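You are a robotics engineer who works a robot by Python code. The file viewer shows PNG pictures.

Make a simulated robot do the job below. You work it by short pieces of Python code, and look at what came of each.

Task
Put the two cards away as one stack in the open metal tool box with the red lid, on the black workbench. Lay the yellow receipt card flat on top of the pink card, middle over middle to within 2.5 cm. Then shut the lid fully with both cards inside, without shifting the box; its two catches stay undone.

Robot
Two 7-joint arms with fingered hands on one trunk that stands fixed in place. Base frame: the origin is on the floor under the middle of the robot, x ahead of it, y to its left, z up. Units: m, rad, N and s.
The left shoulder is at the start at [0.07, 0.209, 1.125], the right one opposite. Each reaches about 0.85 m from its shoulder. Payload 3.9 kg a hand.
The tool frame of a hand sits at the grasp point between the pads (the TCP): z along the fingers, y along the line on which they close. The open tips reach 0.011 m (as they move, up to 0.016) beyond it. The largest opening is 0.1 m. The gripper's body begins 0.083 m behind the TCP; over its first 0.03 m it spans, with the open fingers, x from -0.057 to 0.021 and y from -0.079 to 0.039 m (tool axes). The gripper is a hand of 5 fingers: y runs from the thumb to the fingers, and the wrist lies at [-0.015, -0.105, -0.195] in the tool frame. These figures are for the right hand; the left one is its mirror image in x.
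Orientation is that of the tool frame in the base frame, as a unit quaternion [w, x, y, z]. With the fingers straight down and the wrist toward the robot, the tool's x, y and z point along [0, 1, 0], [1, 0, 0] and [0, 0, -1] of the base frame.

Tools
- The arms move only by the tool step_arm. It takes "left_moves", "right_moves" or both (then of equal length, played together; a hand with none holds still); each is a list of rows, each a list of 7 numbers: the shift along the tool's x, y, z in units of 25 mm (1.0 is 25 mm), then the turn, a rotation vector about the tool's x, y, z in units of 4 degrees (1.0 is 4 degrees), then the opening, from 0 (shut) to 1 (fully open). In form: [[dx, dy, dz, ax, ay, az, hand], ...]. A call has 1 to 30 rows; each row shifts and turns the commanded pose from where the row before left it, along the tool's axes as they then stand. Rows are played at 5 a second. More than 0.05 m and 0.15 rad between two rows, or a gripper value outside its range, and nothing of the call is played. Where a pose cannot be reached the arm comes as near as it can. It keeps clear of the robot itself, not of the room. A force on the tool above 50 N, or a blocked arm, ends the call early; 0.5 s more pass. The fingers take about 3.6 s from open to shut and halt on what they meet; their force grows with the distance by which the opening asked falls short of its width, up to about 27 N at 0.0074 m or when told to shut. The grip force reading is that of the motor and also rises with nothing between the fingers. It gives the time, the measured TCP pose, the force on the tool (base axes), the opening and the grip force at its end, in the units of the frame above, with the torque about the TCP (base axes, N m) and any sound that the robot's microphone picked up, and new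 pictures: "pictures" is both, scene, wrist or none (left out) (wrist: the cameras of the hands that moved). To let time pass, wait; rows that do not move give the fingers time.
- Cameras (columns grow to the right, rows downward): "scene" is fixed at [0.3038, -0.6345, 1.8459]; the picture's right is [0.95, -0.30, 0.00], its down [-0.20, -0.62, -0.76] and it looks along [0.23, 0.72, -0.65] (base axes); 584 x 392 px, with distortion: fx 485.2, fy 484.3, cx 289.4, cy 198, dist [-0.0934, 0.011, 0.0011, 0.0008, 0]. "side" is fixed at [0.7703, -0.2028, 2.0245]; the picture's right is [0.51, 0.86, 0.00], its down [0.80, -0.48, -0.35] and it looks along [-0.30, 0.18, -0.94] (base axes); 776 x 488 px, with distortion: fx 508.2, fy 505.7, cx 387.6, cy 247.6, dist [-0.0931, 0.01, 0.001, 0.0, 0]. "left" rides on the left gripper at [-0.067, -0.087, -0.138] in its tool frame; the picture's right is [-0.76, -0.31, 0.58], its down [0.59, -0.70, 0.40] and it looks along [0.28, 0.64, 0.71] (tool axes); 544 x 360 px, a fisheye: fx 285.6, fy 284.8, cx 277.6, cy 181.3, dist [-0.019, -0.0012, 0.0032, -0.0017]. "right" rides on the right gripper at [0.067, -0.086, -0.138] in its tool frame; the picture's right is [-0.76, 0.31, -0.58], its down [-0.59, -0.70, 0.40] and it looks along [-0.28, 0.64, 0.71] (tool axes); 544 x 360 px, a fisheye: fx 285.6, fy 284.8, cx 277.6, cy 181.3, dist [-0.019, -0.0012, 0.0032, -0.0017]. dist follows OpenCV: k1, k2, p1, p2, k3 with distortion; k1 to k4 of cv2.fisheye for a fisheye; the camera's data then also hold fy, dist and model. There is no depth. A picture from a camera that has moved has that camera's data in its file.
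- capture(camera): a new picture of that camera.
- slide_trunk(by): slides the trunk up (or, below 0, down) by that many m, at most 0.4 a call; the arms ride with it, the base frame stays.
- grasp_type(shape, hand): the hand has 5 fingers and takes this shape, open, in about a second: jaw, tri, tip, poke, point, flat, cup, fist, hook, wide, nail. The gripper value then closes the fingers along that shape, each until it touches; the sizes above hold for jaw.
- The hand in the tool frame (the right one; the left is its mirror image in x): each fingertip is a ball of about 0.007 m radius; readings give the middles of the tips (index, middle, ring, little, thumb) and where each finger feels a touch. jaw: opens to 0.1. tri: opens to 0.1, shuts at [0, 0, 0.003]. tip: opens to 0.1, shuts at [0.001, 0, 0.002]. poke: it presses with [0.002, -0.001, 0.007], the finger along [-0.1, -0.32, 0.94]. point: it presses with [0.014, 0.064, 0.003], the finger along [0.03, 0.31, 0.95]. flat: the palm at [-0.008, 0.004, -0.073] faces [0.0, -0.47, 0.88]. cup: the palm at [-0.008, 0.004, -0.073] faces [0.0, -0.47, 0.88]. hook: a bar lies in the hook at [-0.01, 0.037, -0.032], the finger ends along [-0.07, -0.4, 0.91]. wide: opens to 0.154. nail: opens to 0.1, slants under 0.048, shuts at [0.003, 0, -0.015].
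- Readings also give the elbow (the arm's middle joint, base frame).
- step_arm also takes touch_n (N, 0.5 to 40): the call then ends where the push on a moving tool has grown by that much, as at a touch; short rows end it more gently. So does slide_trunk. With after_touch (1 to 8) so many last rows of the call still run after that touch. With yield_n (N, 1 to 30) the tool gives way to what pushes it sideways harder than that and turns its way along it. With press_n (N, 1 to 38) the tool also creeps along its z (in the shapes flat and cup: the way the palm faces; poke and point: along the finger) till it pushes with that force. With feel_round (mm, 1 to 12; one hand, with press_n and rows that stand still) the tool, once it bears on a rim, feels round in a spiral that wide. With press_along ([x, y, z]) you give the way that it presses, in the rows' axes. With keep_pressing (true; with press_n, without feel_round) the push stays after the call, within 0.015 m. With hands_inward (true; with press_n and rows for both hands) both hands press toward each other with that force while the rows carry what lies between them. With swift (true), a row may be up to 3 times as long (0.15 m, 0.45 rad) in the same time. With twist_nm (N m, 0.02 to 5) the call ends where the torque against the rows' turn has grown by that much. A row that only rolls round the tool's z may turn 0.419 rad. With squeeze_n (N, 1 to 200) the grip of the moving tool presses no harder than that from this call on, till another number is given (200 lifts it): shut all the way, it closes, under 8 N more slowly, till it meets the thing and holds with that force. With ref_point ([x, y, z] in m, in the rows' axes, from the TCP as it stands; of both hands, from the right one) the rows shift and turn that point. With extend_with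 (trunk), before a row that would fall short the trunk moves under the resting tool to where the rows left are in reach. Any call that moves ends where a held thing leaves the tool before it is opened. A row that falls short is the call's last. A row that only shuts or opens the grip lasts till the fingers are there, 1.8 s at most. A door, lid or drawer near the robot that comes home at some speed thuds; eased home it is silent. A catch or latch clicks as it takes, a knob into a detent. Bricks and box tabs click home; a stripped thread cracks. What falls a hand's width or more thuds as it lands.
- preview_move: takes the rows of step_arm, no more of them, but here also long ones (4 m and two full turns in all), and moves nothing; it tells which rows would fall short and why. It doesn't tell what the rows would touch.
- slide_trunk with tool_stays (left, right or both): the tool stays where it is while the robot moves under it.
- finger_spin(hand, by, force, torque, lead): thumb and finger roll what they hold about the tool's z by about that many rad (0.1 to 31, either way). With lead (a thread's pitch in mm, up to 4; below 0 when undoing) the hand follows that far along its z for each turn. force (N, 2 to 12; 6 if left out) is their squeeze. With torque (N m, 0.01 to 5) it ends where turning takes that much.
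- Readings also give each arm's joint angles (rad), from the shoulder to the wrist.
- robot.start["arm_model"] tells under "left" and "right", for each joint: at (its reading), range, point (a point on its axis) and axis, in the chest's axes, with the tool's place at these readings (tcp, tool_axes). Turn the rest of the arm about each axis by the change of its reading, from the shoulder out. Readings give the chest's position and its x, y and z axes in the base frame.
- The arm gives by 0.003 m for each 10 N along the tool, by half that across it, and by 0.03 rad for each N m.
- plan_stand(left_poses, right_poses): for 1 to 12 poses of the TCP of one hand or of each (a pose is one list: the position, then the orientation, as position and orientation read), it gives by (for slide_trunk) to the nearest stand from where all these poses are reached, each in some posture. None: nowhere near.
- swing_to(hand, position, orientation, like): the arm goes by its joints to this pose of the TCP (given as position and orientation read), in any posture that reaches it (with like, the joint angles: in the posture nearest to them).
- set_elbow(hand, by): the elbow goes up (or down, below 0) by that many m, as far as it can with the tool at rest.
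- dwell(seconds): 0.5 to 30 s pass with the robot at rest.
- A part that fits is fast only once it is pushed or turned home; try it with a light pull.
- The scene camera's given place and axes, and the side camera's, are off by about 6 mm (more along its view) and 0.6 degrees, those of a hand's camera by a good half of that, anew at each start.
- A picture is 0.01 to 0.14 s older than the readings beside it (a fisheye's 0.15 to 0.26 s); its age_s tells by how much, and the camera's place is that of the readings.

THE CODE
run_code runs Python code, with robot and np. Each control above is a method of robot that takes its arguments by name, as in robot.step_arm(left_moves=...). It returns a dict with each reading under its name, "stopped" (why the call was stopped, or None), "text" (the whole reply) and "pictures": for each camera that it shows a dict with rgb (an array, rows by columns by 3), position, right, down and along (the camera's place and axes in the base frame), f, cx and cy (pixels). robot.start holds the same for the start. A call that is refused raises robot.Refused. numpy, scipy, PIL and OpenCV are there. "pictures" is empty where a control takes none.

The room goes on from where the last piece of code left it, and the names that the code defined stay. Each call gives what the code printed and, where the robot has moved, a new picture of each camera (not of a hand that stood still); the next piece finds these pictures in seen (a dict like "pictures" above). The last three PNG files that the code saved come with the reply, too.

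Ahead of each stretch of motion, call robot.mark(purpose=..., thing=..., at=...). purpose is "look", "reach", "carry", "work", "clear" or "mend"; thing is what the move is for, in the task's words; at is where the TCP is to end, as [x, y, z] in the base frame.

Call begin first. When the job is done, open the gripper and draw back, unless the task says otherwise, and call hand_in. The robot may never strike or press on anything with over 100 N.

Request:
begin()

```text
The code runs in /workdir/runs/start0.
time_s: 0.0
left_position: [0.4144, 0.3833, 1.27]
left_orientation: [0.0, 0.584, 0.812, -0.001]
left_force: [0.6, 0.0, -0.5]
left_moment: [0.03, 0.0, -0.02]
left_gripper_width: 0.0996
left_finger_force: 0.0
left_shape: jaw
left_fingertips: [[-0.0066, 0.055, -0.0002], [0.0106, 0.0569, 0.0044], [0.0274, 0.0581, 0.0002], [0.0427, 0.0541, -0.0212], [0.0004, -0.0583, 0.0028]]
left_joint angles: [2.18, 1.309, 1.969, 1.77, 0.258, 2.754, 2.604]
left_elbow: [0.1449, 0.4774, 1.1925]
right_position: [0.4235, -0.539, 1.1911]
right_orientation: [0.0, 0.707, 0.707, 0.0]
right_force: [-0.2, -0.5, -0.5]
right_moment: [-0.02, 0.0, 0.01]
right_gripper_width: 0.0998
right_finger_force: 0.0
right_shape: jaw
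right_fingertips: [[0.0068, 0.0552, 0.0007], [-0.0108, 0.0569, 0.0041], [-0.029, 0.0572, -0.0003], [-0.0428, 0.0529, -0.0203], [0.0, -0.0589, 0.0029]]
right_joint angles: [2.571, 1.581, 1.386, 1.503, 0.803, 2.161, 2.311]
right_elbow: [0.0892, -0.4956, 1.1441]
trunk travel left (down, up): [-0.767, 0.073]
chest position: [-0.0009, 0.0002, 1.1246]
chest axes: [[1.0, 0.0, 0.0], [0.0, 1.0, 0.0], [0.0, 0.0, 1.0]]
at 0 s; pictures: scene, right, left, side
```

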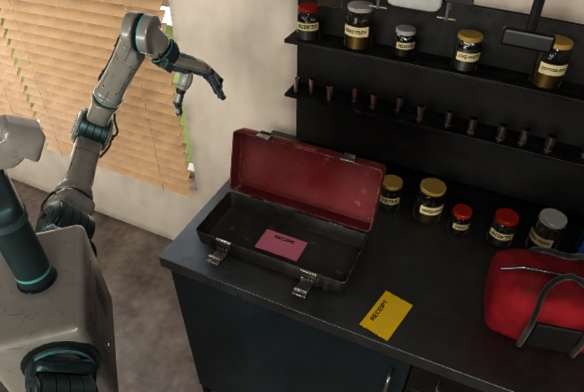

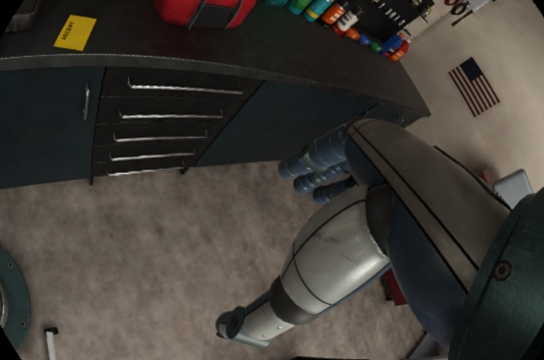

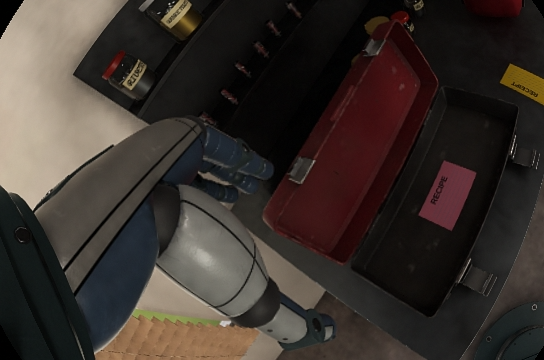

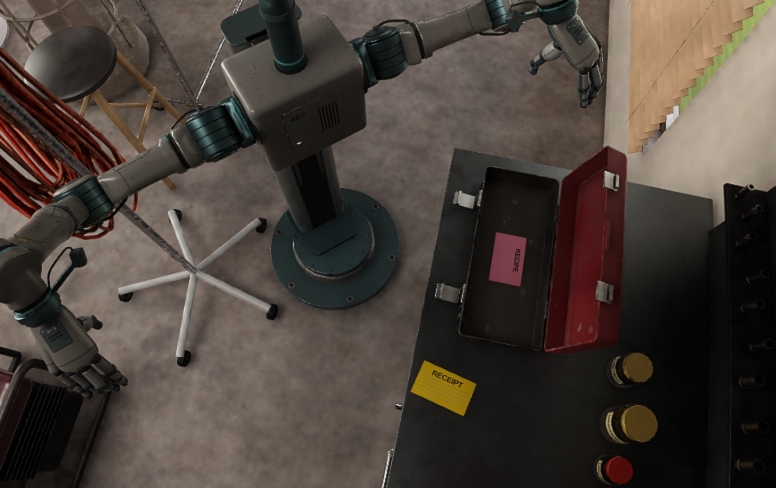

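```python
import cv2, json
from PIL import Image
S=robot.start
print(S.keys())
for k,v in S['pictures'].items():
    print(k,{a:(b if a!='rgb' else b.shape) for a,b in v.items()})
print(S['arm_model'])
def crop(img,box,s,name,gamma=1.0):
    x0,y0,x1,y1=box
    c=img[y0:y1,x0:x1].astype(np.float32)/255
    c=(c**gamma*255).astype(np.uint8)
    c=cv2.resize(c,None,fx=s,fy=s,interpolation=cv2.INTER_CUBIC)
    Image.fromarray(c).save(name)
P0=S['pictures']
crop(P0['scene']['rgb'],(150,110,430,370),4,'a.png',0.7)
crop(P0['side']['rgb'],(390,130,670,440),4,'b.png',0.7)
crop(P0['left']['rgb'],(240,0,544,360),3,'c.png',0.7)
```

```text
dict_keys(['stopped', 'text', 'time_s', 'left_position', 'left_orientation', 'left_force', 'left_moment', 'left_gripper_width', 'left_finger_force', 'left_shape', 'left_fingertips', 'left_joint angles', 'left_elbow', 'right_position', 'right_orientation', 'right_force', 'right_moment', 'right_gripper_width', 'right_finger_force', 'right_shape', 'right_fingertips', 'right_joint angles', 'right_elbow', 'trunk travel left (down, up)', 'chest position', 'chest axes', 'pictures', 'arm_model'])
scene {'position': array([ 0.3038, -0.6345,  1.8459]), 'right': array([ 0.9532, -0.3024,  0.    ]), 'down': array([-0.1976, -0.6229, -0.7569]), 'along': array([ 0.2289,  0.7215, -0.6535]), 'f': 485.2, 'cx': 289.4, 'cy': 198.0, 'fy': 484.3, 'dist': array([-0.0934,  0.011 ,  0.0011,  0.0008,  0.    ]), 'model': 'radial', 'age_s': 0.121, 'rgb': (392, 584, 3)}
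right {'position': array([ 0.3364, -0.4704,  1.3295]), 'right': array([ 0.3071, -0.7579,  0.5756]), 'down': array([-0.7034, -0.5881, -0.3991]), 'along': array([ 0.641 , -0.2825, -0.7137]), 'f': 285.6, 'cx': 277.6, 'cy': 181.3, 'fy': 284.8, 'dist': array([-0.019 , -0.0012,  0.0032, -0.0017]), 'model': 'fisheye', 'age_s': 0.207, 'rgb': (360, 544, 3)}
left {'position': array([0.3535, 0.2927, 1.4068]), 'right': array([-0.05  , -0.8154, -0.5768]), 'down': array([-0.8536,  0.3348, -0.3993]), 'along': array([ 0.5186,  0.4723, -0.7127]), 'f': 285.6, 'cx': 277.6, 'cy': 181.3, 'fy': 284.8, 'dist': array([-0.019 , -0.0012,  0.0032, -0.0017]), 'model': 'fisheye', 'age_s': 0.225, 'rgb': (360, 544, 3)}
side {'position': array([ 0.7703, -0.2028,  2.0245]), 'right': array([0.5132, 0.8583, 0.    ]), 'down': array([ 0.8026, -0.4799, -0.3542]), 'along': array([-0.304 ,  0.1818, -0.9352]), 'f': 508.2, 'cx': 387.6, 'cy': 247.6, 'fy': 505.7, 'dist': array([-0.0931,  0.01  ,  0.001 ,  0.    ,  0.    ]), 'model': 'radial', 'age_s': 0.11, 'rgb': (488, 776, 3)}
{'left': {'at': [2.17922, 1.30917, 1.96856, 1.76976, 0.25813, 2.75448, 2.60351], 'range': [[-1.15192, 2.96706], [-0.40143, 2.56563], [-2.56563, 2.56563], [0.03491, 2.51327], [-2.86234, 2.86234], [-2.86234, 2.86234], [-3.00197, 3.00197]], 'point': [[0.07, 0.1395, 0.0], [0.07, 0.2087, 0.0], [0.0883, 0.2922, 0.0128], [0.1462, 0.48, 0.0671], [0.2047, 0.4609, 0.1605], [0.3094, 0.3637, 0.3395], [0.3408, 0.3742, 0.2956]], 'axis': [[0.0, -1.0, 0.0], [-0.5716, 0.0, 0.8205], [-0.2122, -0.966, -0.1478], [0.8341, -0.1002, -0.5425], [-0.4573, 0.4246, -0.7814], [-0.8588, 0.4952, 0.1315], [-0.571, -0.1922, 0.7981]], 'slides': [False, False, False, False, False, False, False], 'tcp': [0.4141, 0.383, 0.1447], 'tool_axes': [[-0.3196, 0.9476, -0.0004], [0.9476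, 0.3196, 0.0008], [0.0009, -0.0001, -1.0]]}, 'right': {'at': [2.5707, 1.58057, 1.38509, 1.50343, 0.8032, 2.16072, 2.31047], 'range': [[-1.15192, 2.96706], [-0.40143, 2.56563], [-2.56563, 2.56563], [0.03491, 2.51327], [-2.86234, 2.86234], [-2.86234, 2.86234], [-3.00197, 3.00197]], 'point': [[0.07, -0.1395, 0.0], [0.07, -0.2087, 0.0], [0.0695, -0.2952, -0.0007], [0.0888, -0.4971, 0.0192], [0.1611, -0.535, 0.0957], [0.3179, -0.5527, 0.2617], [0.351, -0.5527, 0.2178]], 'axis': [[0.0, -1.0, 0.0], [0.8414, 0.0, -0.5404], [-0.0053, -1.0, -0.0082], [-0.7272, -0.0018, 0.6864], [0.6845, -0.0769, 0.7249], [0.8117, 0.5838, -0.0146], [0.6018, 0.0, -0.7986]], 'slides': [False, False, False, False, False, False, False], 'tcp': [0.4231, -0.5377, 0.0668], 'tool_axes': [[-0.0001, 1.0, -0.0001], [1.0, 0.0001, 0.0], [0.0, -0.0001, -1.0]]}}
at 0 s; pictures: a.png, b.png, c.png
```

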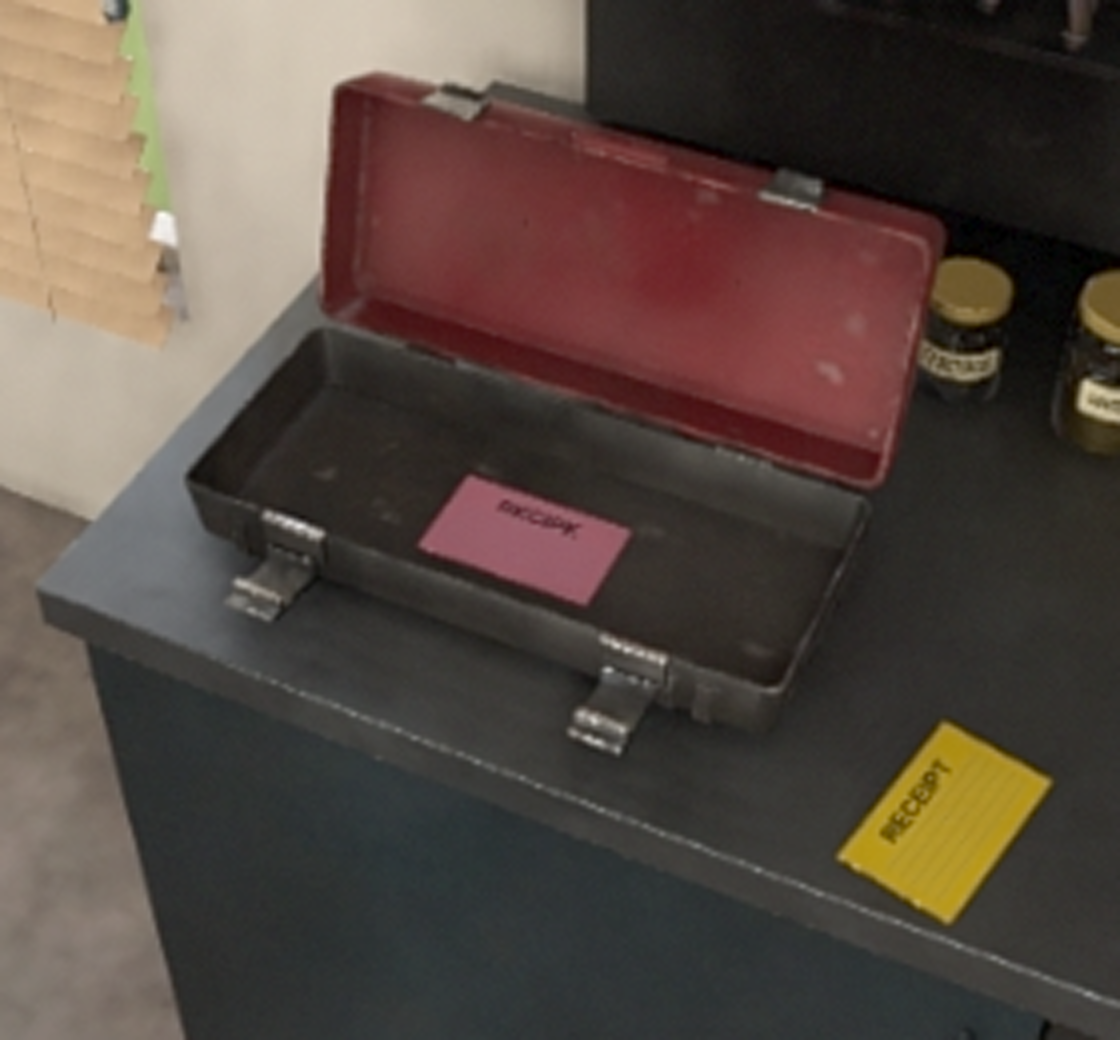

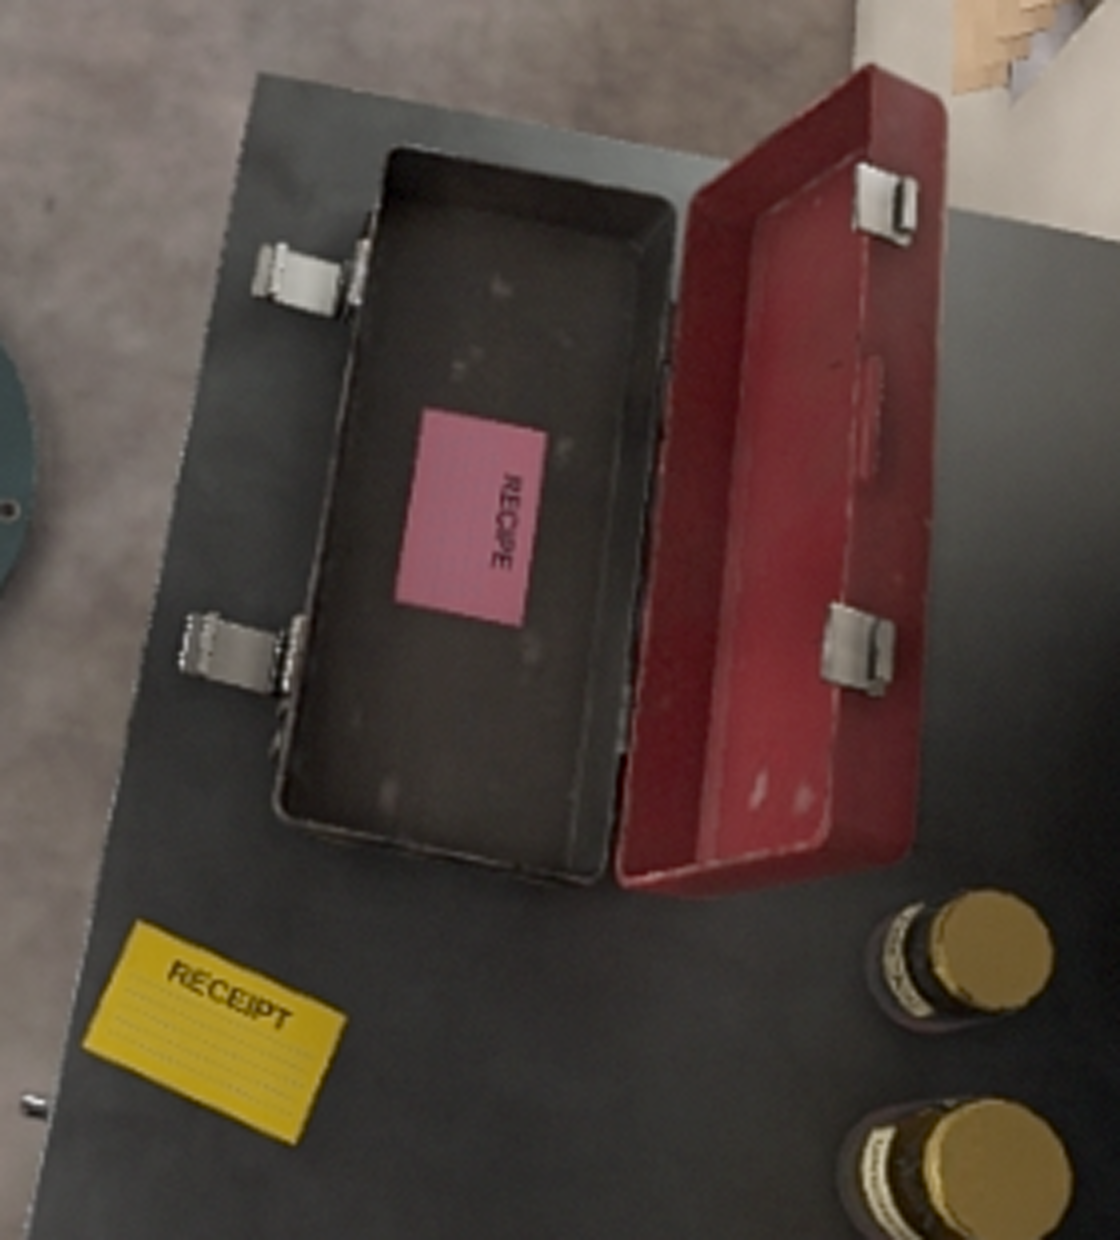

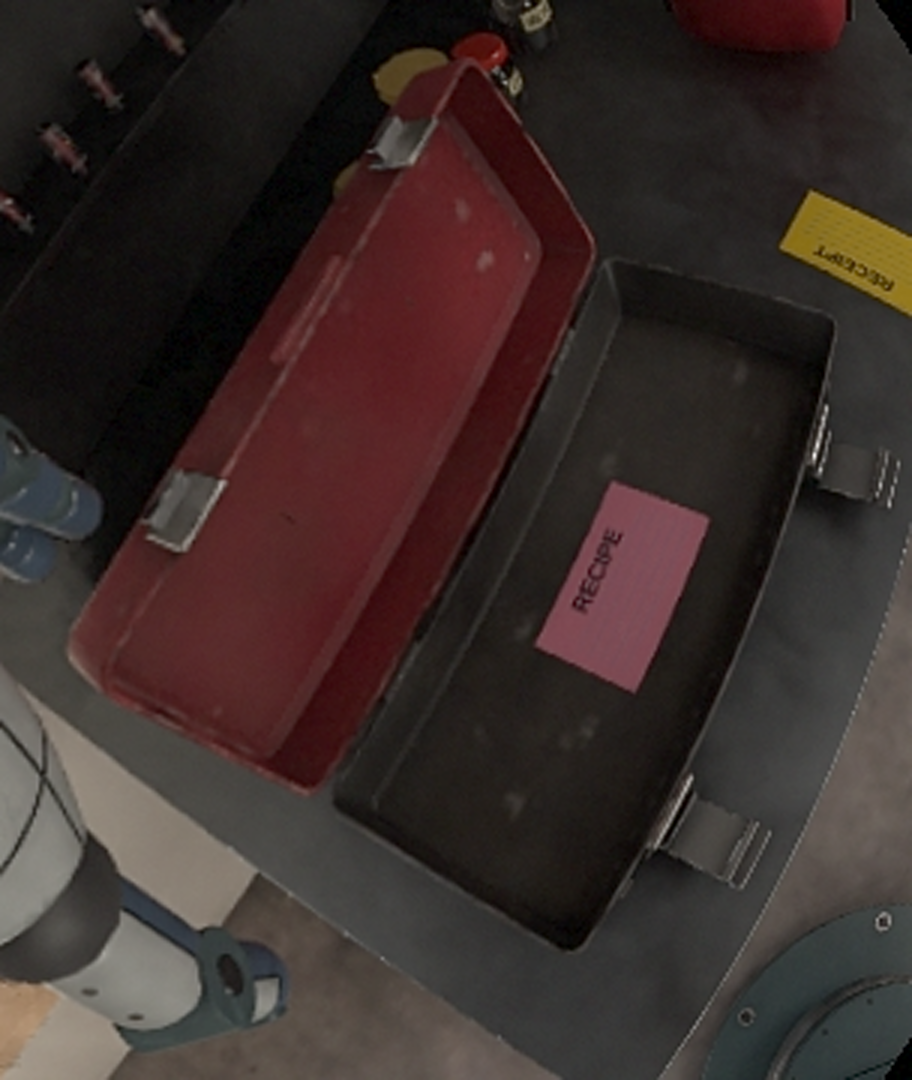

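```python
from scipy.spatial.transform import Rotation as Rot
from scipy.optimize import least_squares
np.set_printoptions(precision=4,suppress=True,linewidth=150)
def Kmat(c): return np.array([[c['f'],0,c['cx']],[0,c['fy'],c['cy']],[0,0,1.]])
def Rcam(c): 
    M=np.stack([c['right'],c['down'],c['along']],1)
    U,_,Vt=np.linalg.svd(M); return U@Vt
def ray(c,uv):
    p=np.array(uv,float).reshape(-1,1,2)
    if c['model']=='fisheye': n=cv2.fisheye.undistortPoints(p,Kmat(c),np.array(c['dist']))
    else: n=cv2.undistortPointsIter(p,Kmat(c),np.array(c['dist']),None,None,(3,50,1e-9))
    n=n.reshape(-1,2); d=np.c_[n,np.ones(len(n))]@Rcam(c).T
    d/=np.linalg.norm(d,axis=1,keepdims=True)
    return d[0] if np.ndim(uv)==1 else d
def proj(c,X):
    X=np.array(X,float); Y=(X.reshape(-1,3)-c['position'])@Rcam(c)
    if c['model']=='fisheye':
        r=np.hypot(Y[:,0],Y[:,1])+1e-12; th=np.arctan2(r,Y[:,2]); k=c['dist']
        td=th*(1+k[0]*th**2+k[1]*th**4+k[2]*th**6+k[3]*th**8)
        uv=np.c_[c['f']*td*Y[:,0]/r+c['cx'],c['fy']*td*Y[:,1]/r+c['cy']]
    else:
        uv=cv2.projectPoints(Y,np.zeros(3),np.zeros(3),Kmat(c),np.array(c['dist']))[0].reshape(-1,2)
    return uv[0] if X.ndim==1 else uv
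def onz(c,uv,z):
    d=ray(c,uv); 
    if d.ndim==1: return c['position']+d*(z-c['position'][2])/d[2]
    return c['position']+d*((z-c['position'][2])/d[:,2])[:,None]
def tri(obs):
    A=np.zeros((3,3));b=np.zeros(3)
    for c,uv in obs:
        d=ray(c,uv);M=np.eye(3)-np.outer(d,d);A+=M;b+=M@c['position']
    X=np.linalg.solve(A,b)
    return X,[np.round(proj(c,X)-uv,1) for c,uv in obs]
sc=lambda x,y:np.array([150+(x+.5)/4-.5,110+(y+.5)/4-.5])
sd=lambda x,y:np.array([390+(x+.5)/4-.5,130+(y+.5)/4-.5])
lf=lambda x,y:np.array([240+(x+.5)/3-.5,0+(y+.5)/3-.5])
pts={
'pink_BL':dict(scene=sc(470,474),side=sd(547,432),left=lf(535,646)),
'pink_BR':dict(scene=sc(632,529),side=sd(522,627),left=lf(612,480)),
'pink_FR':dict(scene=sc(587,605),side=sd(395,601),left=lf(710,518)),
'pink_FL':dict(scene=sc(418,546),side=sd(424,407),left=lf(635,693)),
'yel_BL':dict(scene=sc(945,720),side=sd(347,1017),left=lf(779,246)),
'yel_BR':dict(scene=sc(1053,779),side=sd(297,1145),left=lf(811,190)),
'yel_FR':dict(scene=sc(949,924),side=sd(82,1047)),
'yel_FL':dict(scene=sc(836,857),side=sd(138,920)),
'bench_c':dict(scene=sc(37,586),side=sd(258,72)),
'box_FL':dict(scene=sc(186,480),side=sd(390,147),left=lf(577,953)),
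'box_FR':dict(scene=sc(778,692),side=sd(274,818),left=lf(835,315)),
'box_BR':dict(scene=sc(872,497),side=sd(600,885),left=lf(607,258)),
'box_BL':dict(scene=sc(317,326),side=sd(675,200),left=lf(332,805)),
'lid_TL':dict(scene=sc(337,85),side=sd(872,64),left=lf(103,690)),
'lid_TR':dict(scene=sc(932,240),side=sd(826,842),left=lf(467,60)),
'lid_TLb':dict(scene=sc(375,72),side=sd(945,105),left=lf(69,652)),
'lid_bL':dict(scene=sc(322,312),side=sd(692,195),left=lf(314,795)),
'lid_bR':dict(scene=sc(882,487),side=sd(620,885),left=lf(596,250)),
}
for k,o in pts.items():
    X,r=tri([(P0[c],uv) for c,uv in o.items()]); print(k,X,r)
crop(P0['right']['rgb'],(0,0,180,120),6,'a.png',0.7)
crop(P0['scene']['rgb'],(345,280,425,360),12,'b.png',0.7)
crop(P0['side']['rgb'],(400,345,485,425),12,'c.png',0.7)
```

```text
pink_BL [0.5448 0.3305 0.8711] [array([0.6, 1. ]), array([-0.1, -1.4]), array([-0.6, -0.9])]
pink_BR [0.6381 0.2435 0.8707] [array([0.9, 1.1]), array([ 0.1, -1.8]), array([-0.6, -0.7])]
pink_FR [0.5861 0.1881 0.8691] [array([0.6, 1. ]), array([ 0.2, -1.5]), array([-0.4, -0.8])]
pink_FL [0.4923 0.2749 0.8701] [array([0.7, 0.7]), array([ 0.1, -1.2]), array([-0.2, -0.4])]
yel_BL [0.7727 0.0272 0.8667] [array([0.7, 1.3]), array([ 0.2, -1.7]), array([-0.6, -0.9])]
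yel_BR [ 0.8157 -0.0355  0.8658] [array([0.4, 1.5]), array([-0.1, -1.7]), array([-1.1, -1.2])]
yel_FR [ 0.7108 -0.1082  0.8673] [array([1.3, 0.6]), array([ 0.3, -1.4])]
yel_FL [ 0.6672 -0.0442  0.8659] [array([1.1, 0.6]), array([ 0.3, -1.3])]
bench_c [0.2351 0.324  0.8622] [array([0.9, 0.6]), array([ 0.1, -1.1])]
box_FL [0.3475 0.3392 0.9169] [array([0.7, 0.6]), array([-0.3, -1.2]), array([-0.5, -0.5])]
box_FR [0.6625 0.0448 0.9161] [array([1.2, 1.2]), array([ 0.9, -1.9]), array([ 0.1, -0.4])]
box_BR [0.7853 0.178  0.9165] [array([0.9, 2. ]), array([ 0.6, -2.5]), array([-1. , -1.4])]
box_BL [0.4683 0.472  0.9163] [array([0.8, 0.8]), array([-0.6, -1.3]), array([-1.2, -0.6])]
lid_TL [0.5055 0.5121 1.0955] [array([0.8, 1.3]), array([-0.1, -1.7]), array([-1.2, -1. ])]
lid_TR [0.824  0.2197 1.0956] [array([0.5, 2. ]), array([ 0.9, -1.9]), array([-1. , -1.4])]
lid_TLb [0.541  0.5449 1.0785] [array([1.1, 1.5]), array([-0. , -2.2]), array([-1.2, -0.8])]
lid_bL [0.4741 0.479  0.924 ] [array([0.8, 0.5]), array([-0.3, -1. ]), array([-0.6, -0.1])]
lid_bR [0.7926 0.1835 0.9207] [array([0.2, 1.4]), array([ 0.1, -1.4]), array([-1.1, -1.3])]
at 0 s; pictures: a.png, b.png, c.png
```

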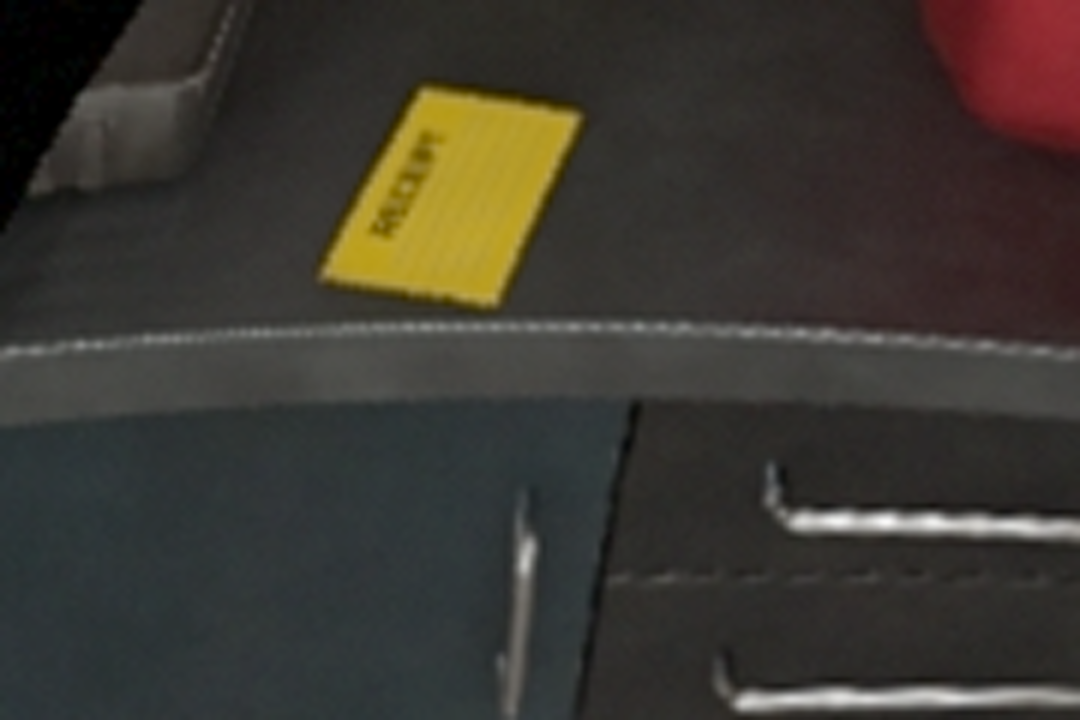

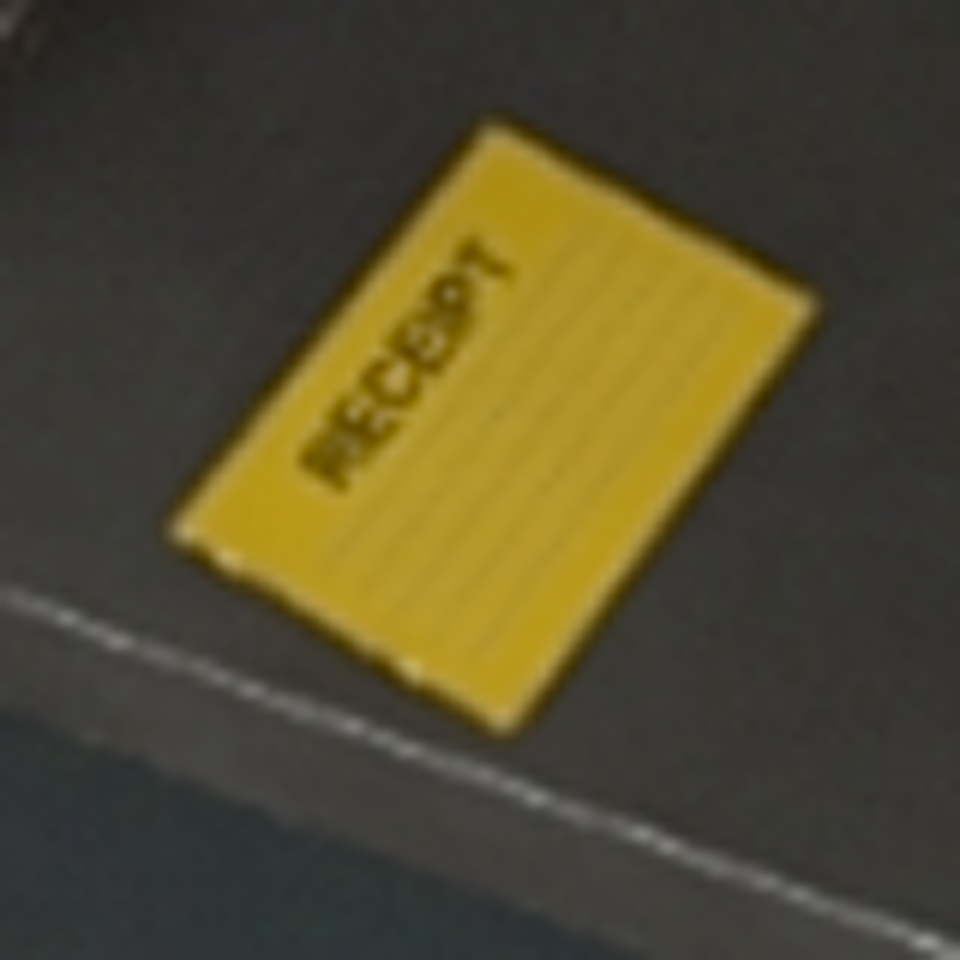

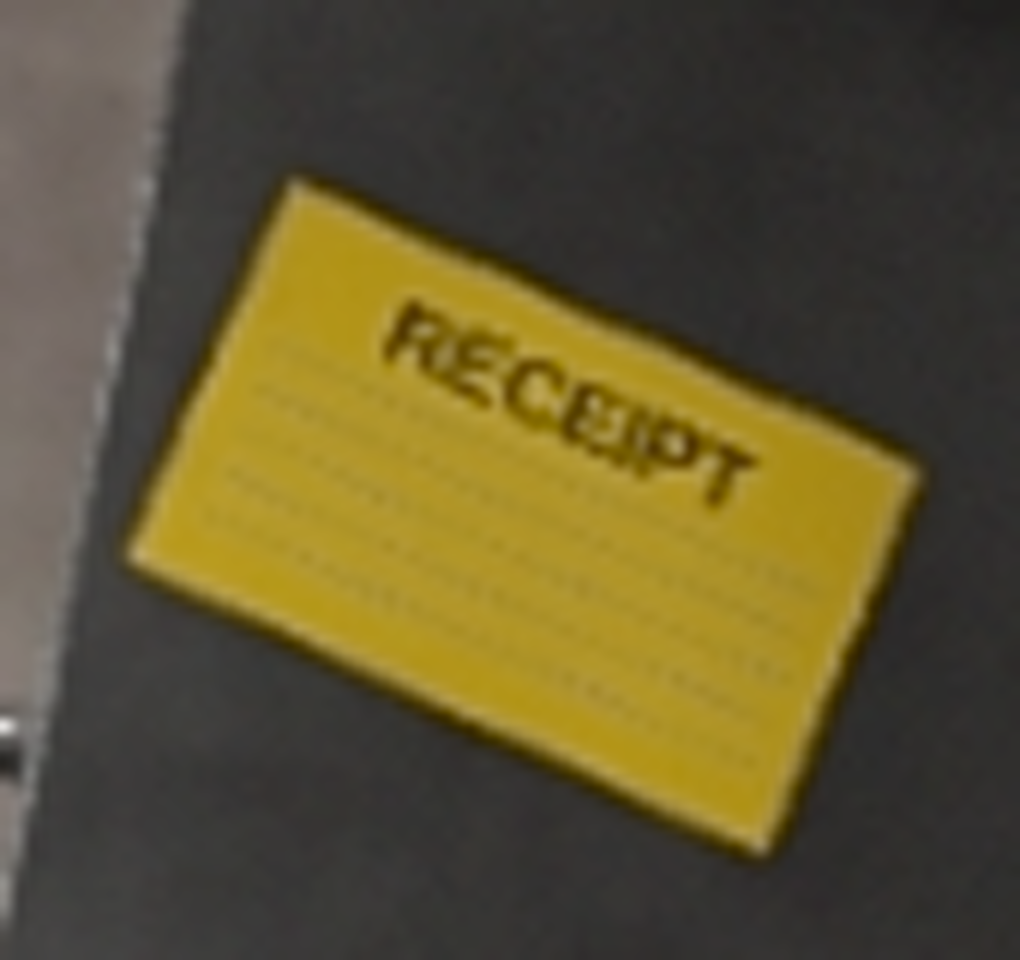

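```python
def avgcap(cam,n=6):
    ims=[]
    for i in range(n):
        r=robot.capture(camera=cam); c=r['pictures'][cam]; ims.append(c['rgb'].astype(float))
    c=dict(c); c['rgb']=np.clip(np.mean(ims,0)+.5,0,255).astype(np.uint8); return c,r
r=robot.capture(camera='scene'); print(r.keys(), r['text'])
crop(P0['scene']['rgb'],(90,0,240,130),7,'a.png',0.7)
crop(P0['side']['rgb'],(0,220,160,410),6,'b.png',0.7)
crop(P0['side']['rgb'],(470,0,630,120),7,'c.png',0.7)
```

```text
dict_keys(['stopped', 'text', 'taken', 'pictures']) taken
at 0 s; pictures: a.png, b.png, c.png
```

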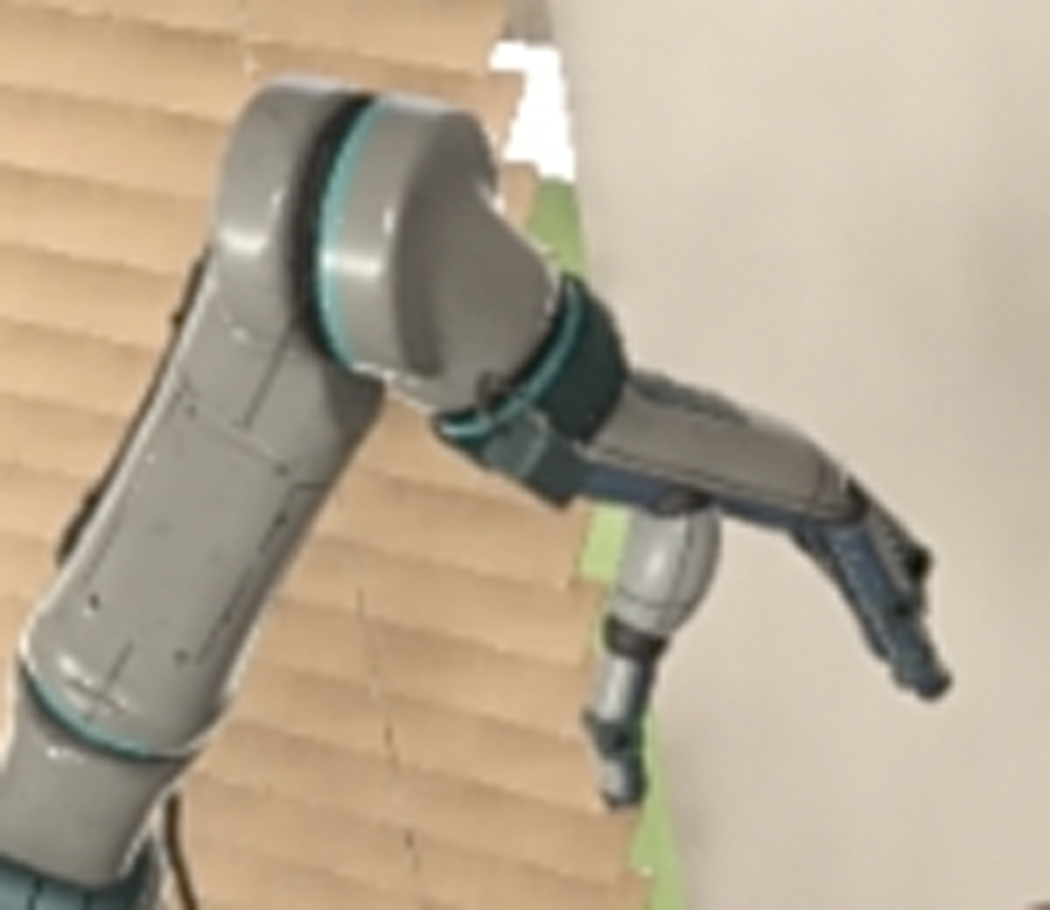

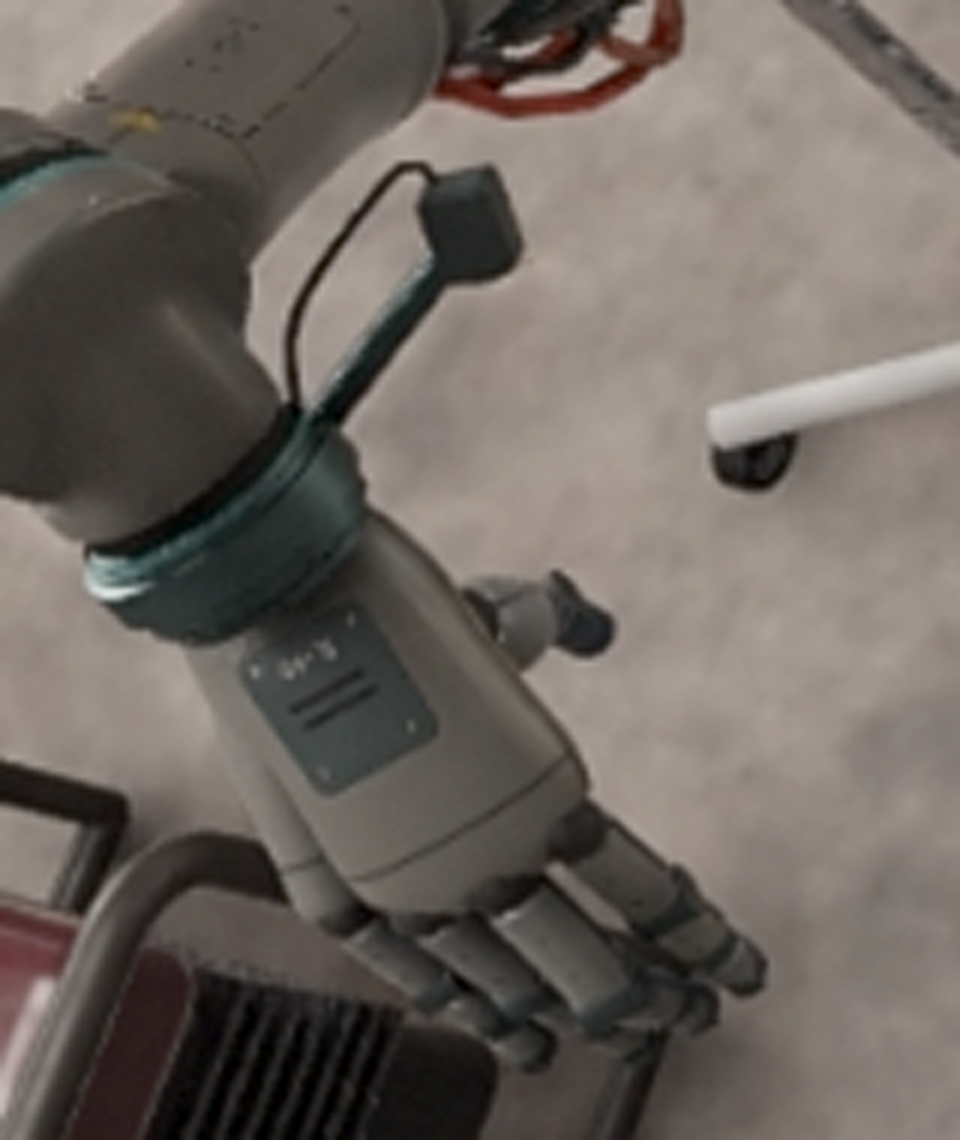

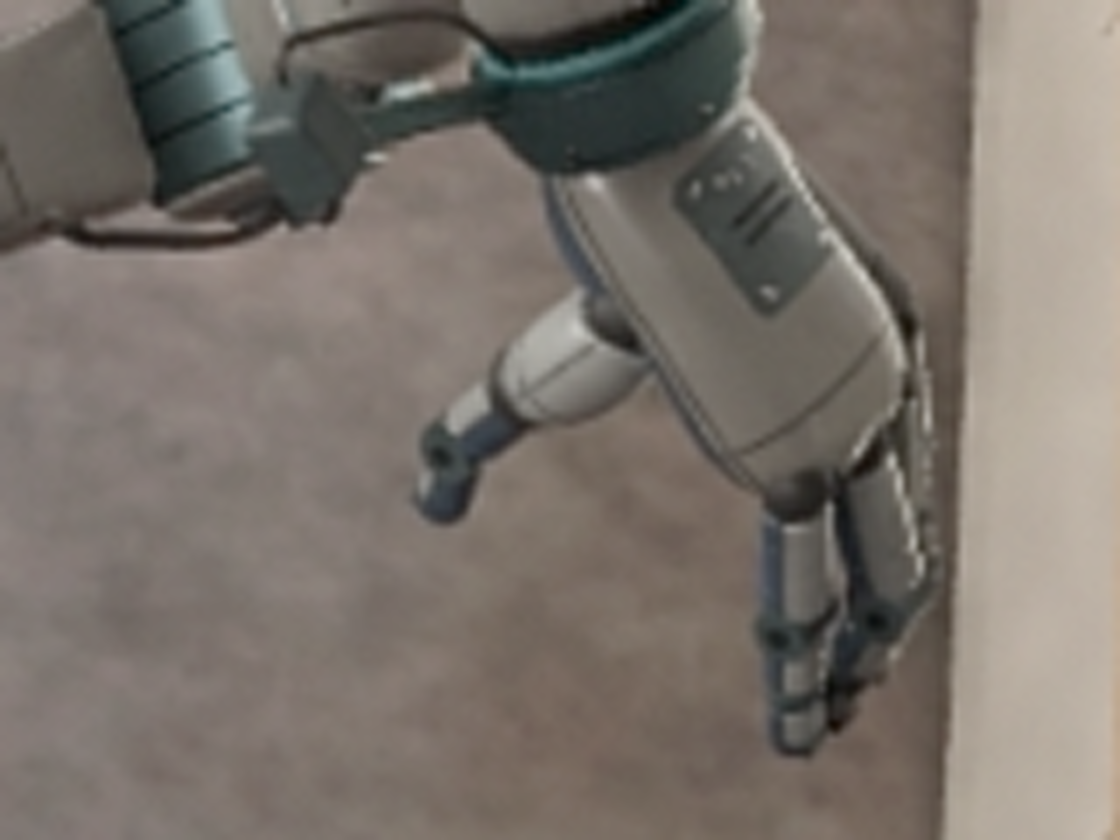

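```python
from scipy.ndimage import map_coordinates
A0={k:avgcap(k,6)[0] for k in ['scene','side','left','right']}
print([np.abs(A0[k]['rgb'].astype(float)-P0[k]['rgb']).mean() for k in A0])
def edge_pts(c,X0,X1,w=3,n=25,lo=.12,hi=.88,uv0=None,uv1=None,off=np.zeros(2)):
    # subpixel edge points near the projected segment
    g=c['rgb'].astype(float)@[.299,.587,.114]
    out=[]
    for t in np.linspace(lo,hi,n):
        p=proj(c,X0+(X1-X0)*t)+off; q=proj(c,X0+(X1-X0)*(t+.01))+off
        d=(q-p)/np.linalg.norm(q-p); nn=np.array([-d[1],d[0]])
        s=np.arange(-w,w+.01,.1); P=p+s[:,None]*nn
        if P[:,0].min()<1 or P[:,1].min()<1 or P[:,0].max()>g.shape[1]-2 or P[:,1].max()>g.shape[0]-2: continue
        v=map_coordinates(g,[P[:,1],P[:,0]],order=3)
        gr=np.abs(np.gradient(v)); i=gr.argmax(); m=(gr>.5*gr[i])&(np.abs(s-s[i])<1.5)
        out.append(p+nn*(s[m]*gr[m]).sum()/gr[m].sum())
    return np.array(out)
def quad_refine(c,uvs,z=0.866):
    X=onz(c,np.array(uvs),z); L=[]
    for i in range(4):
        e=edge_pts(c,X[i],X[(i+1)%4],w=2)
        d=ray(c,e); L.append(np.linalg.svd(d)[2][-1])
    out=[]
    for i in range(4):
        d=np.cross(L[i-1],L[i]); d*=np.sign(d@c['along']); out.append(proj(c,c['position']+d/np.linalg.norm(d)))
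    return np.array(out)
rt=lambda x,y:np.array([(x+.5)/6-.5,(y+.5)/6-.5])
for k,v in zip(['yel_BL','yel_BR','yel_FR','yel_FL'],[(420,84),(585,109),(499,308),(317,278)]): pts[k]['right']=rt(*v)
for pre,cams in [('pink',['scene','side','left']),('yel',['scene','side','right'])]:
    ks=[pre+'_'+s for s in ['BL','BR','FR','FL']]
    for cam in cams:
        u0=np.array([pts[k][cam] for k in ks]); u=quad_refine(A0[cam],u0); print(pre,cam,np.round(u-u0,2).ravel())
        for k,uu in zip(ks,u): pts[k][cam]=uu
def adj(c,p):
    c=dict(c); R=Rot.from_rotvec(p[3:]).as_matrix()
    c['position']=c['position']+p[:3]
    for a in ['right','down','along']: c[a]=R@c[a]
    return c
def q2R(q): return Rot.from_quat([q[1],q[2],q[3],q[0]]).as_matrix()
def R2q(R): q=Rot.from_matrix(R).as_quat(); return [q[3],q[0],q[1],q[2]]
def tips(r,h): return np.array(r[h+'_position'])+np.array(r[h+'_fingertips'])@q2R(r[h+'_orientation']).T
tl,tr=tips(S,'left'),tips(S,'right')
print('scene L',(proj(P0['scene'],tl)-[90,0]+.5)*7)
print('side R',(proj(P0['side'],tr)-[0,220]+.5)*6)
print('side L',(proj(P0['side'],tl)-[470,0]+.5)*7)
```

```text
[np.float64(0.6305752609262884), np.float64(0.6187362683792462), np.float64(3.0083826933551197), np.float64(2.92327920751634)]
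pink scene [-0.56  0.28 -0.04  0.29 -0.4   0.02 -0.32 -0.05]
pink side [-0.12 -0.05 -0.28 -0.24 -0.26 -0.43  0.16  0.23]
pink left [-0.51 -0.33 -0.27  0.2  -0.03 -0.27 -0.03 -0.06]
yel scene [-0.33  0.25 -0.24  0.51  0.02 -0.03  0.09 -0.16]
yel side [-0.16 -0.4  -0.81 -0.16 -0.13 -0.45 -0.25  0.08]
yel right [ 0.43  0.69 -0.55  0.89 -0.62 -0.5   0.11 -0.03]
scene L [[949.8367 697.1117]
 [930.6533 687.6776]
 [908.5732 657.2273]
 [871.3821 588.9809]
 [643.243  798.343 ]]
side R [[ 750.0805  967.04  ]
 [ 700.9151 1005.703 ]
 [ 633.8806 1038.1705]
 [ 544.1444 1042.6968]
 [ 593.4041  628.3377]]
side L [[800.8751 738.0169]
 [834.4713 712.868 ]
 [876.4433 667.2247]
 [923.1299 572.7599]
 [455.3225 498.6243]]
at 0 s; pictures: none, as the robot has not moved
```

```python
known=[('scene',tl[0],np.array([90,0])+np.array([930,680])/7-.5),('scene',tl[4],np.array([90,0])+np.array([624,785])/7-.5),
('side',tr[0],np.array([0,220])+np.array([744,972])/6-.5),('side',tr[1],np.array([0,220])+np.array([697,1010])/6-.5),('side',tr[3],np.array([0,220])+np.array([535,1048])/6-.5),('side',tr[4],np.array([0,220])+np.array([591,634])/6-.5),
('side',tl[0],np.array([470,0])+np.array([795,735])/7-.5),('side',tl[4],np.array([470,0])+np.array([442,498])/7-.5)]
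cams=['scene','side','left','right']; names=list(pts)
X0=np.array([tri([(P0[c],uv) for c,uv in pts[k].items()])[0] for k in names])
def res(x):
    C={c:adj(A0[c],x[6*i:6*i+6]) for i,c in enumerate(cams)}; X=dict(zip(names,x[24:].reshape(-1,3))); r=[]
    for i,c in enumerate(cams):
        s=1 if i<2 else .55
        r+=list(x[6*i:6*i+3]/(.0045*s))+list(x[6*i+3:6*i+6]/(np.radians(.4)*s))
    for k in names:
        sg=.3 if k[:3] in('pin','yel') else 1.0
        for c,uv in pts[k].items(): r+=list((proj(C[c],X[k])-uv)/sg)
    for c,Xk,uv in known: r+=list((proj(C[c],Xk)-uv)/.8)
    for pre in['pink','yel']:
        z=np.array([X[k][2] for k in names if k.startswith(pre)]); r+=list((z-z.mean())/.0002)
    z=np.array([X[k][2] for k in names if k.startswith('box')]); r+=list((z-z.mean())/.001)
    r.append((X['bench_c'][2]-X['yel_BL'][2]+.001)/.001)
    r.append((X['lid_TL'][2]-X['lid_TR'][2])/.001)
    return np.array(r)
sol=least_squares(res,np.r_[np.zeros(24),X0.ravel()],loss='soft_l1',x_scale=.005)
print(sol.cost,len(sol.fun))
CP={c:sol.x[6*i:6*i+6] for i,c in enumerate(cams)}
for c in cams: print(c,CP[c][:3],np.degrees(CP[c][3:]))
C0={c:adj(A0[c],CP[c]) for c in cams}
XX=dict(zip(names,sol.x[24:].reshape(-1,3)))
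for k in names: print(k,XX[k])
zb=XX['yel_BL'][2]-.001
# bench edge
for cam,uvs in [('scene',[sc(200,655),sc(600,810),sc(1100,1003)]),('side',[sd(215,300),sd(133,720),sd(40,1170)]),('right',[rt(20,352),rt(500,326),rt(1000,348)])]:
    print(cam,onz(C0[cam],np.array(uvs),zb))
```

```text
10.849504003918147 164
scene [ 0.0017  0.0001 -0.0032] [-0.1172  0.1576 -0.2979]
side [ 0.0013  0.0014 -0.0006] [-0.0198  0.091  -0.1145]
left [ 0.001   0.0008 -0.0003] [ 0.1082 -0.0173  0.0062]
right [ 0.0018 -0.0008 -0.0008] [-0.1727 -0.0103 -0.0286]
pink_BL [0.5471 0.3328 0.8638]
pink_BR [0.6406 0.2446 0.8638]
pink_FR [0.5877 0.1886 0.8638]
pink_FL [0.4944 0.2764 0.8638]
yel_BL [0.7747 0.0269 0.8601]
yel_BR [ 0.8175 -0.0371  0.8601]
yel_FR [ 0.7112 -0.1087  0.8601]
yel_FL [ 0.6682 -0.0448  0.8601]
bench_c [0.2371 0.3247 0.8591]
box_FL [0.3485 0.3414 0.9104]
box_FR [0.6649 0.0445 0.9105]
box_BR [0.7884 0.1778 0.9103]
box_BL [0.4704 0.4746 0.9103]
lid_TL [0.5082 0.5155 1.0899]
lid_TR [0.8276 0.2198 1.09  ]
lid_TLb [0.5445 0.5494 1.0713]
lid_bL [0.4767 0.4825 0.9169]
lid_bR [0.7956 0.1838 0.9148]
scene [[ 0.3335  0.2287  0.8591]
 [ 0.5447  0.0315  0.8591]
 [ 0.7699 -0.1828  0.8591]]
side [[ 0.3638  0.2072  0.8591]
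 [ 0.5682  0.0159  0.8591]
 [ 0.7568 -0.1633  0.8591]]
right [[ 0.5601  0.0178  0.8591]
 [ 0.7051 -0.1186  0.8591]
 [ 0.8567 -0.2625  0.8591]]
at 0 s; pictures: none, as the robot has not moved
```

```python
E=np.array([[0.3335,0.2287],[0.5447,0.0315],[0.7699,-0.1828],[0.3638,0.2072],[0.5682,0.0159],[0.7568,-0.1633],[0.5601,0.0178],[0.7051,-0.1186],[0.8567,-0.2625]])
m=E.mean(0); d=np.linalg.svd(E-m)[2][0]; d*=np.sign(d[0])
U=np.r_[d,0]; N=np.array([-d[1],d[0],0]); Z=np.array([0,0,1.])
O=np.r_[m,0]+U*((XX['bench_c']-np.r_[m,0])@U)
RB=np.stack([U,N,Z],1); print(O,U,N,np.degrees(np.arctan2(U[1],U[0])))
toB=lambda X:(np.array(X)-O)@RB
frB=lambda X:np.array(X)@RB.T+O
for k in names: print(k,toB(XX[k]))
print('Lsh',toB([.07,.209,1.125]),'Rsh',toB([.07,-.209,1.125]),'Ltcp',toB(S['left_position']),'Rtcp',toB(S['right_position']))
def onn(c,uv,n):
    d=ray(c,uv); return c['position']+d*(n-toB(c['position'])[1])/(d@N)
print('top underside',toB(onn(C0['right'],rt(500,399),0)),toB(onn(C0['scene'],sc(47,624),0)))
print('handle',toB(tri([(C0['right'],rt(526,545)),(C0['side'],sd(26,1103))])[0]))
print('handle top',toB(onn(C0['right'],rt(523,495),0.02)))
crop(A0['scene']['rgb'],(270,0,584,260),4,'a.png',0.55)
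crop(A0['side']['rgb'],(560,120,776,488),3,'b.png',0.55)
crop(A0['left']['rgb'],(50,0,420,300),3,'c.png',0.55)
```

```text
[0.2367 0.3242 0.    ] [ 0.727  -0.6867  0.    ] [0.6867 0.727  0.    ] -43.36582372761985
pink_BL [0.2198 0.2194 0.8638]
pink_BR [0.3482 0.2195 0.8638]
pink_FR [0.3483 0.1425 0.8638]
pink_FL [0.2202 0.1423 0.8638]
yel_BL [0.5953 0.1533 0.8601]
yel_BR [0.6703 0.1362 0.8601]
yel_FR [0.6422 0.0111 0.8601]
yel_FL [0.5671 0.028  0.8601]
bench_c [-0.      0.0006  0.8591]
box_FL [0.0694 0.0893 0.9104]
box_FR [0.5033 0.0907 0.9105]
box_BR [0.5016 0.2724 0.9103]
box_BL [0.0667 0.2698 0.9103]
lid_TL [0.0661 0.3255 1.0899]
lid_TR [0.5013 0.3298 1.09  ]
lid_TLb [0.0692 0.375  1.0713]
lid_bL [0.0658 0.2799 0.9169]
lid_bR [0.5027 0.2817 0.9148]
Lsh [-0.0421 -0.1982  1.125 ] Rsh [ 0.2449 -0.5021  1.125 ] Ltcp [0.0886 0.165  1.27  ] Rtcp [ 0.7285 -0.4993  1.1911]
top underside [ 0.6489 -0.      0.8197] [0.0004 0.     0.8194]
handle [ 0.6701 -0.0116  0.7433]
handle top [0.6663 0.02   0.7404]
at 0 s; pictures: a.png, b.png, c.png
```

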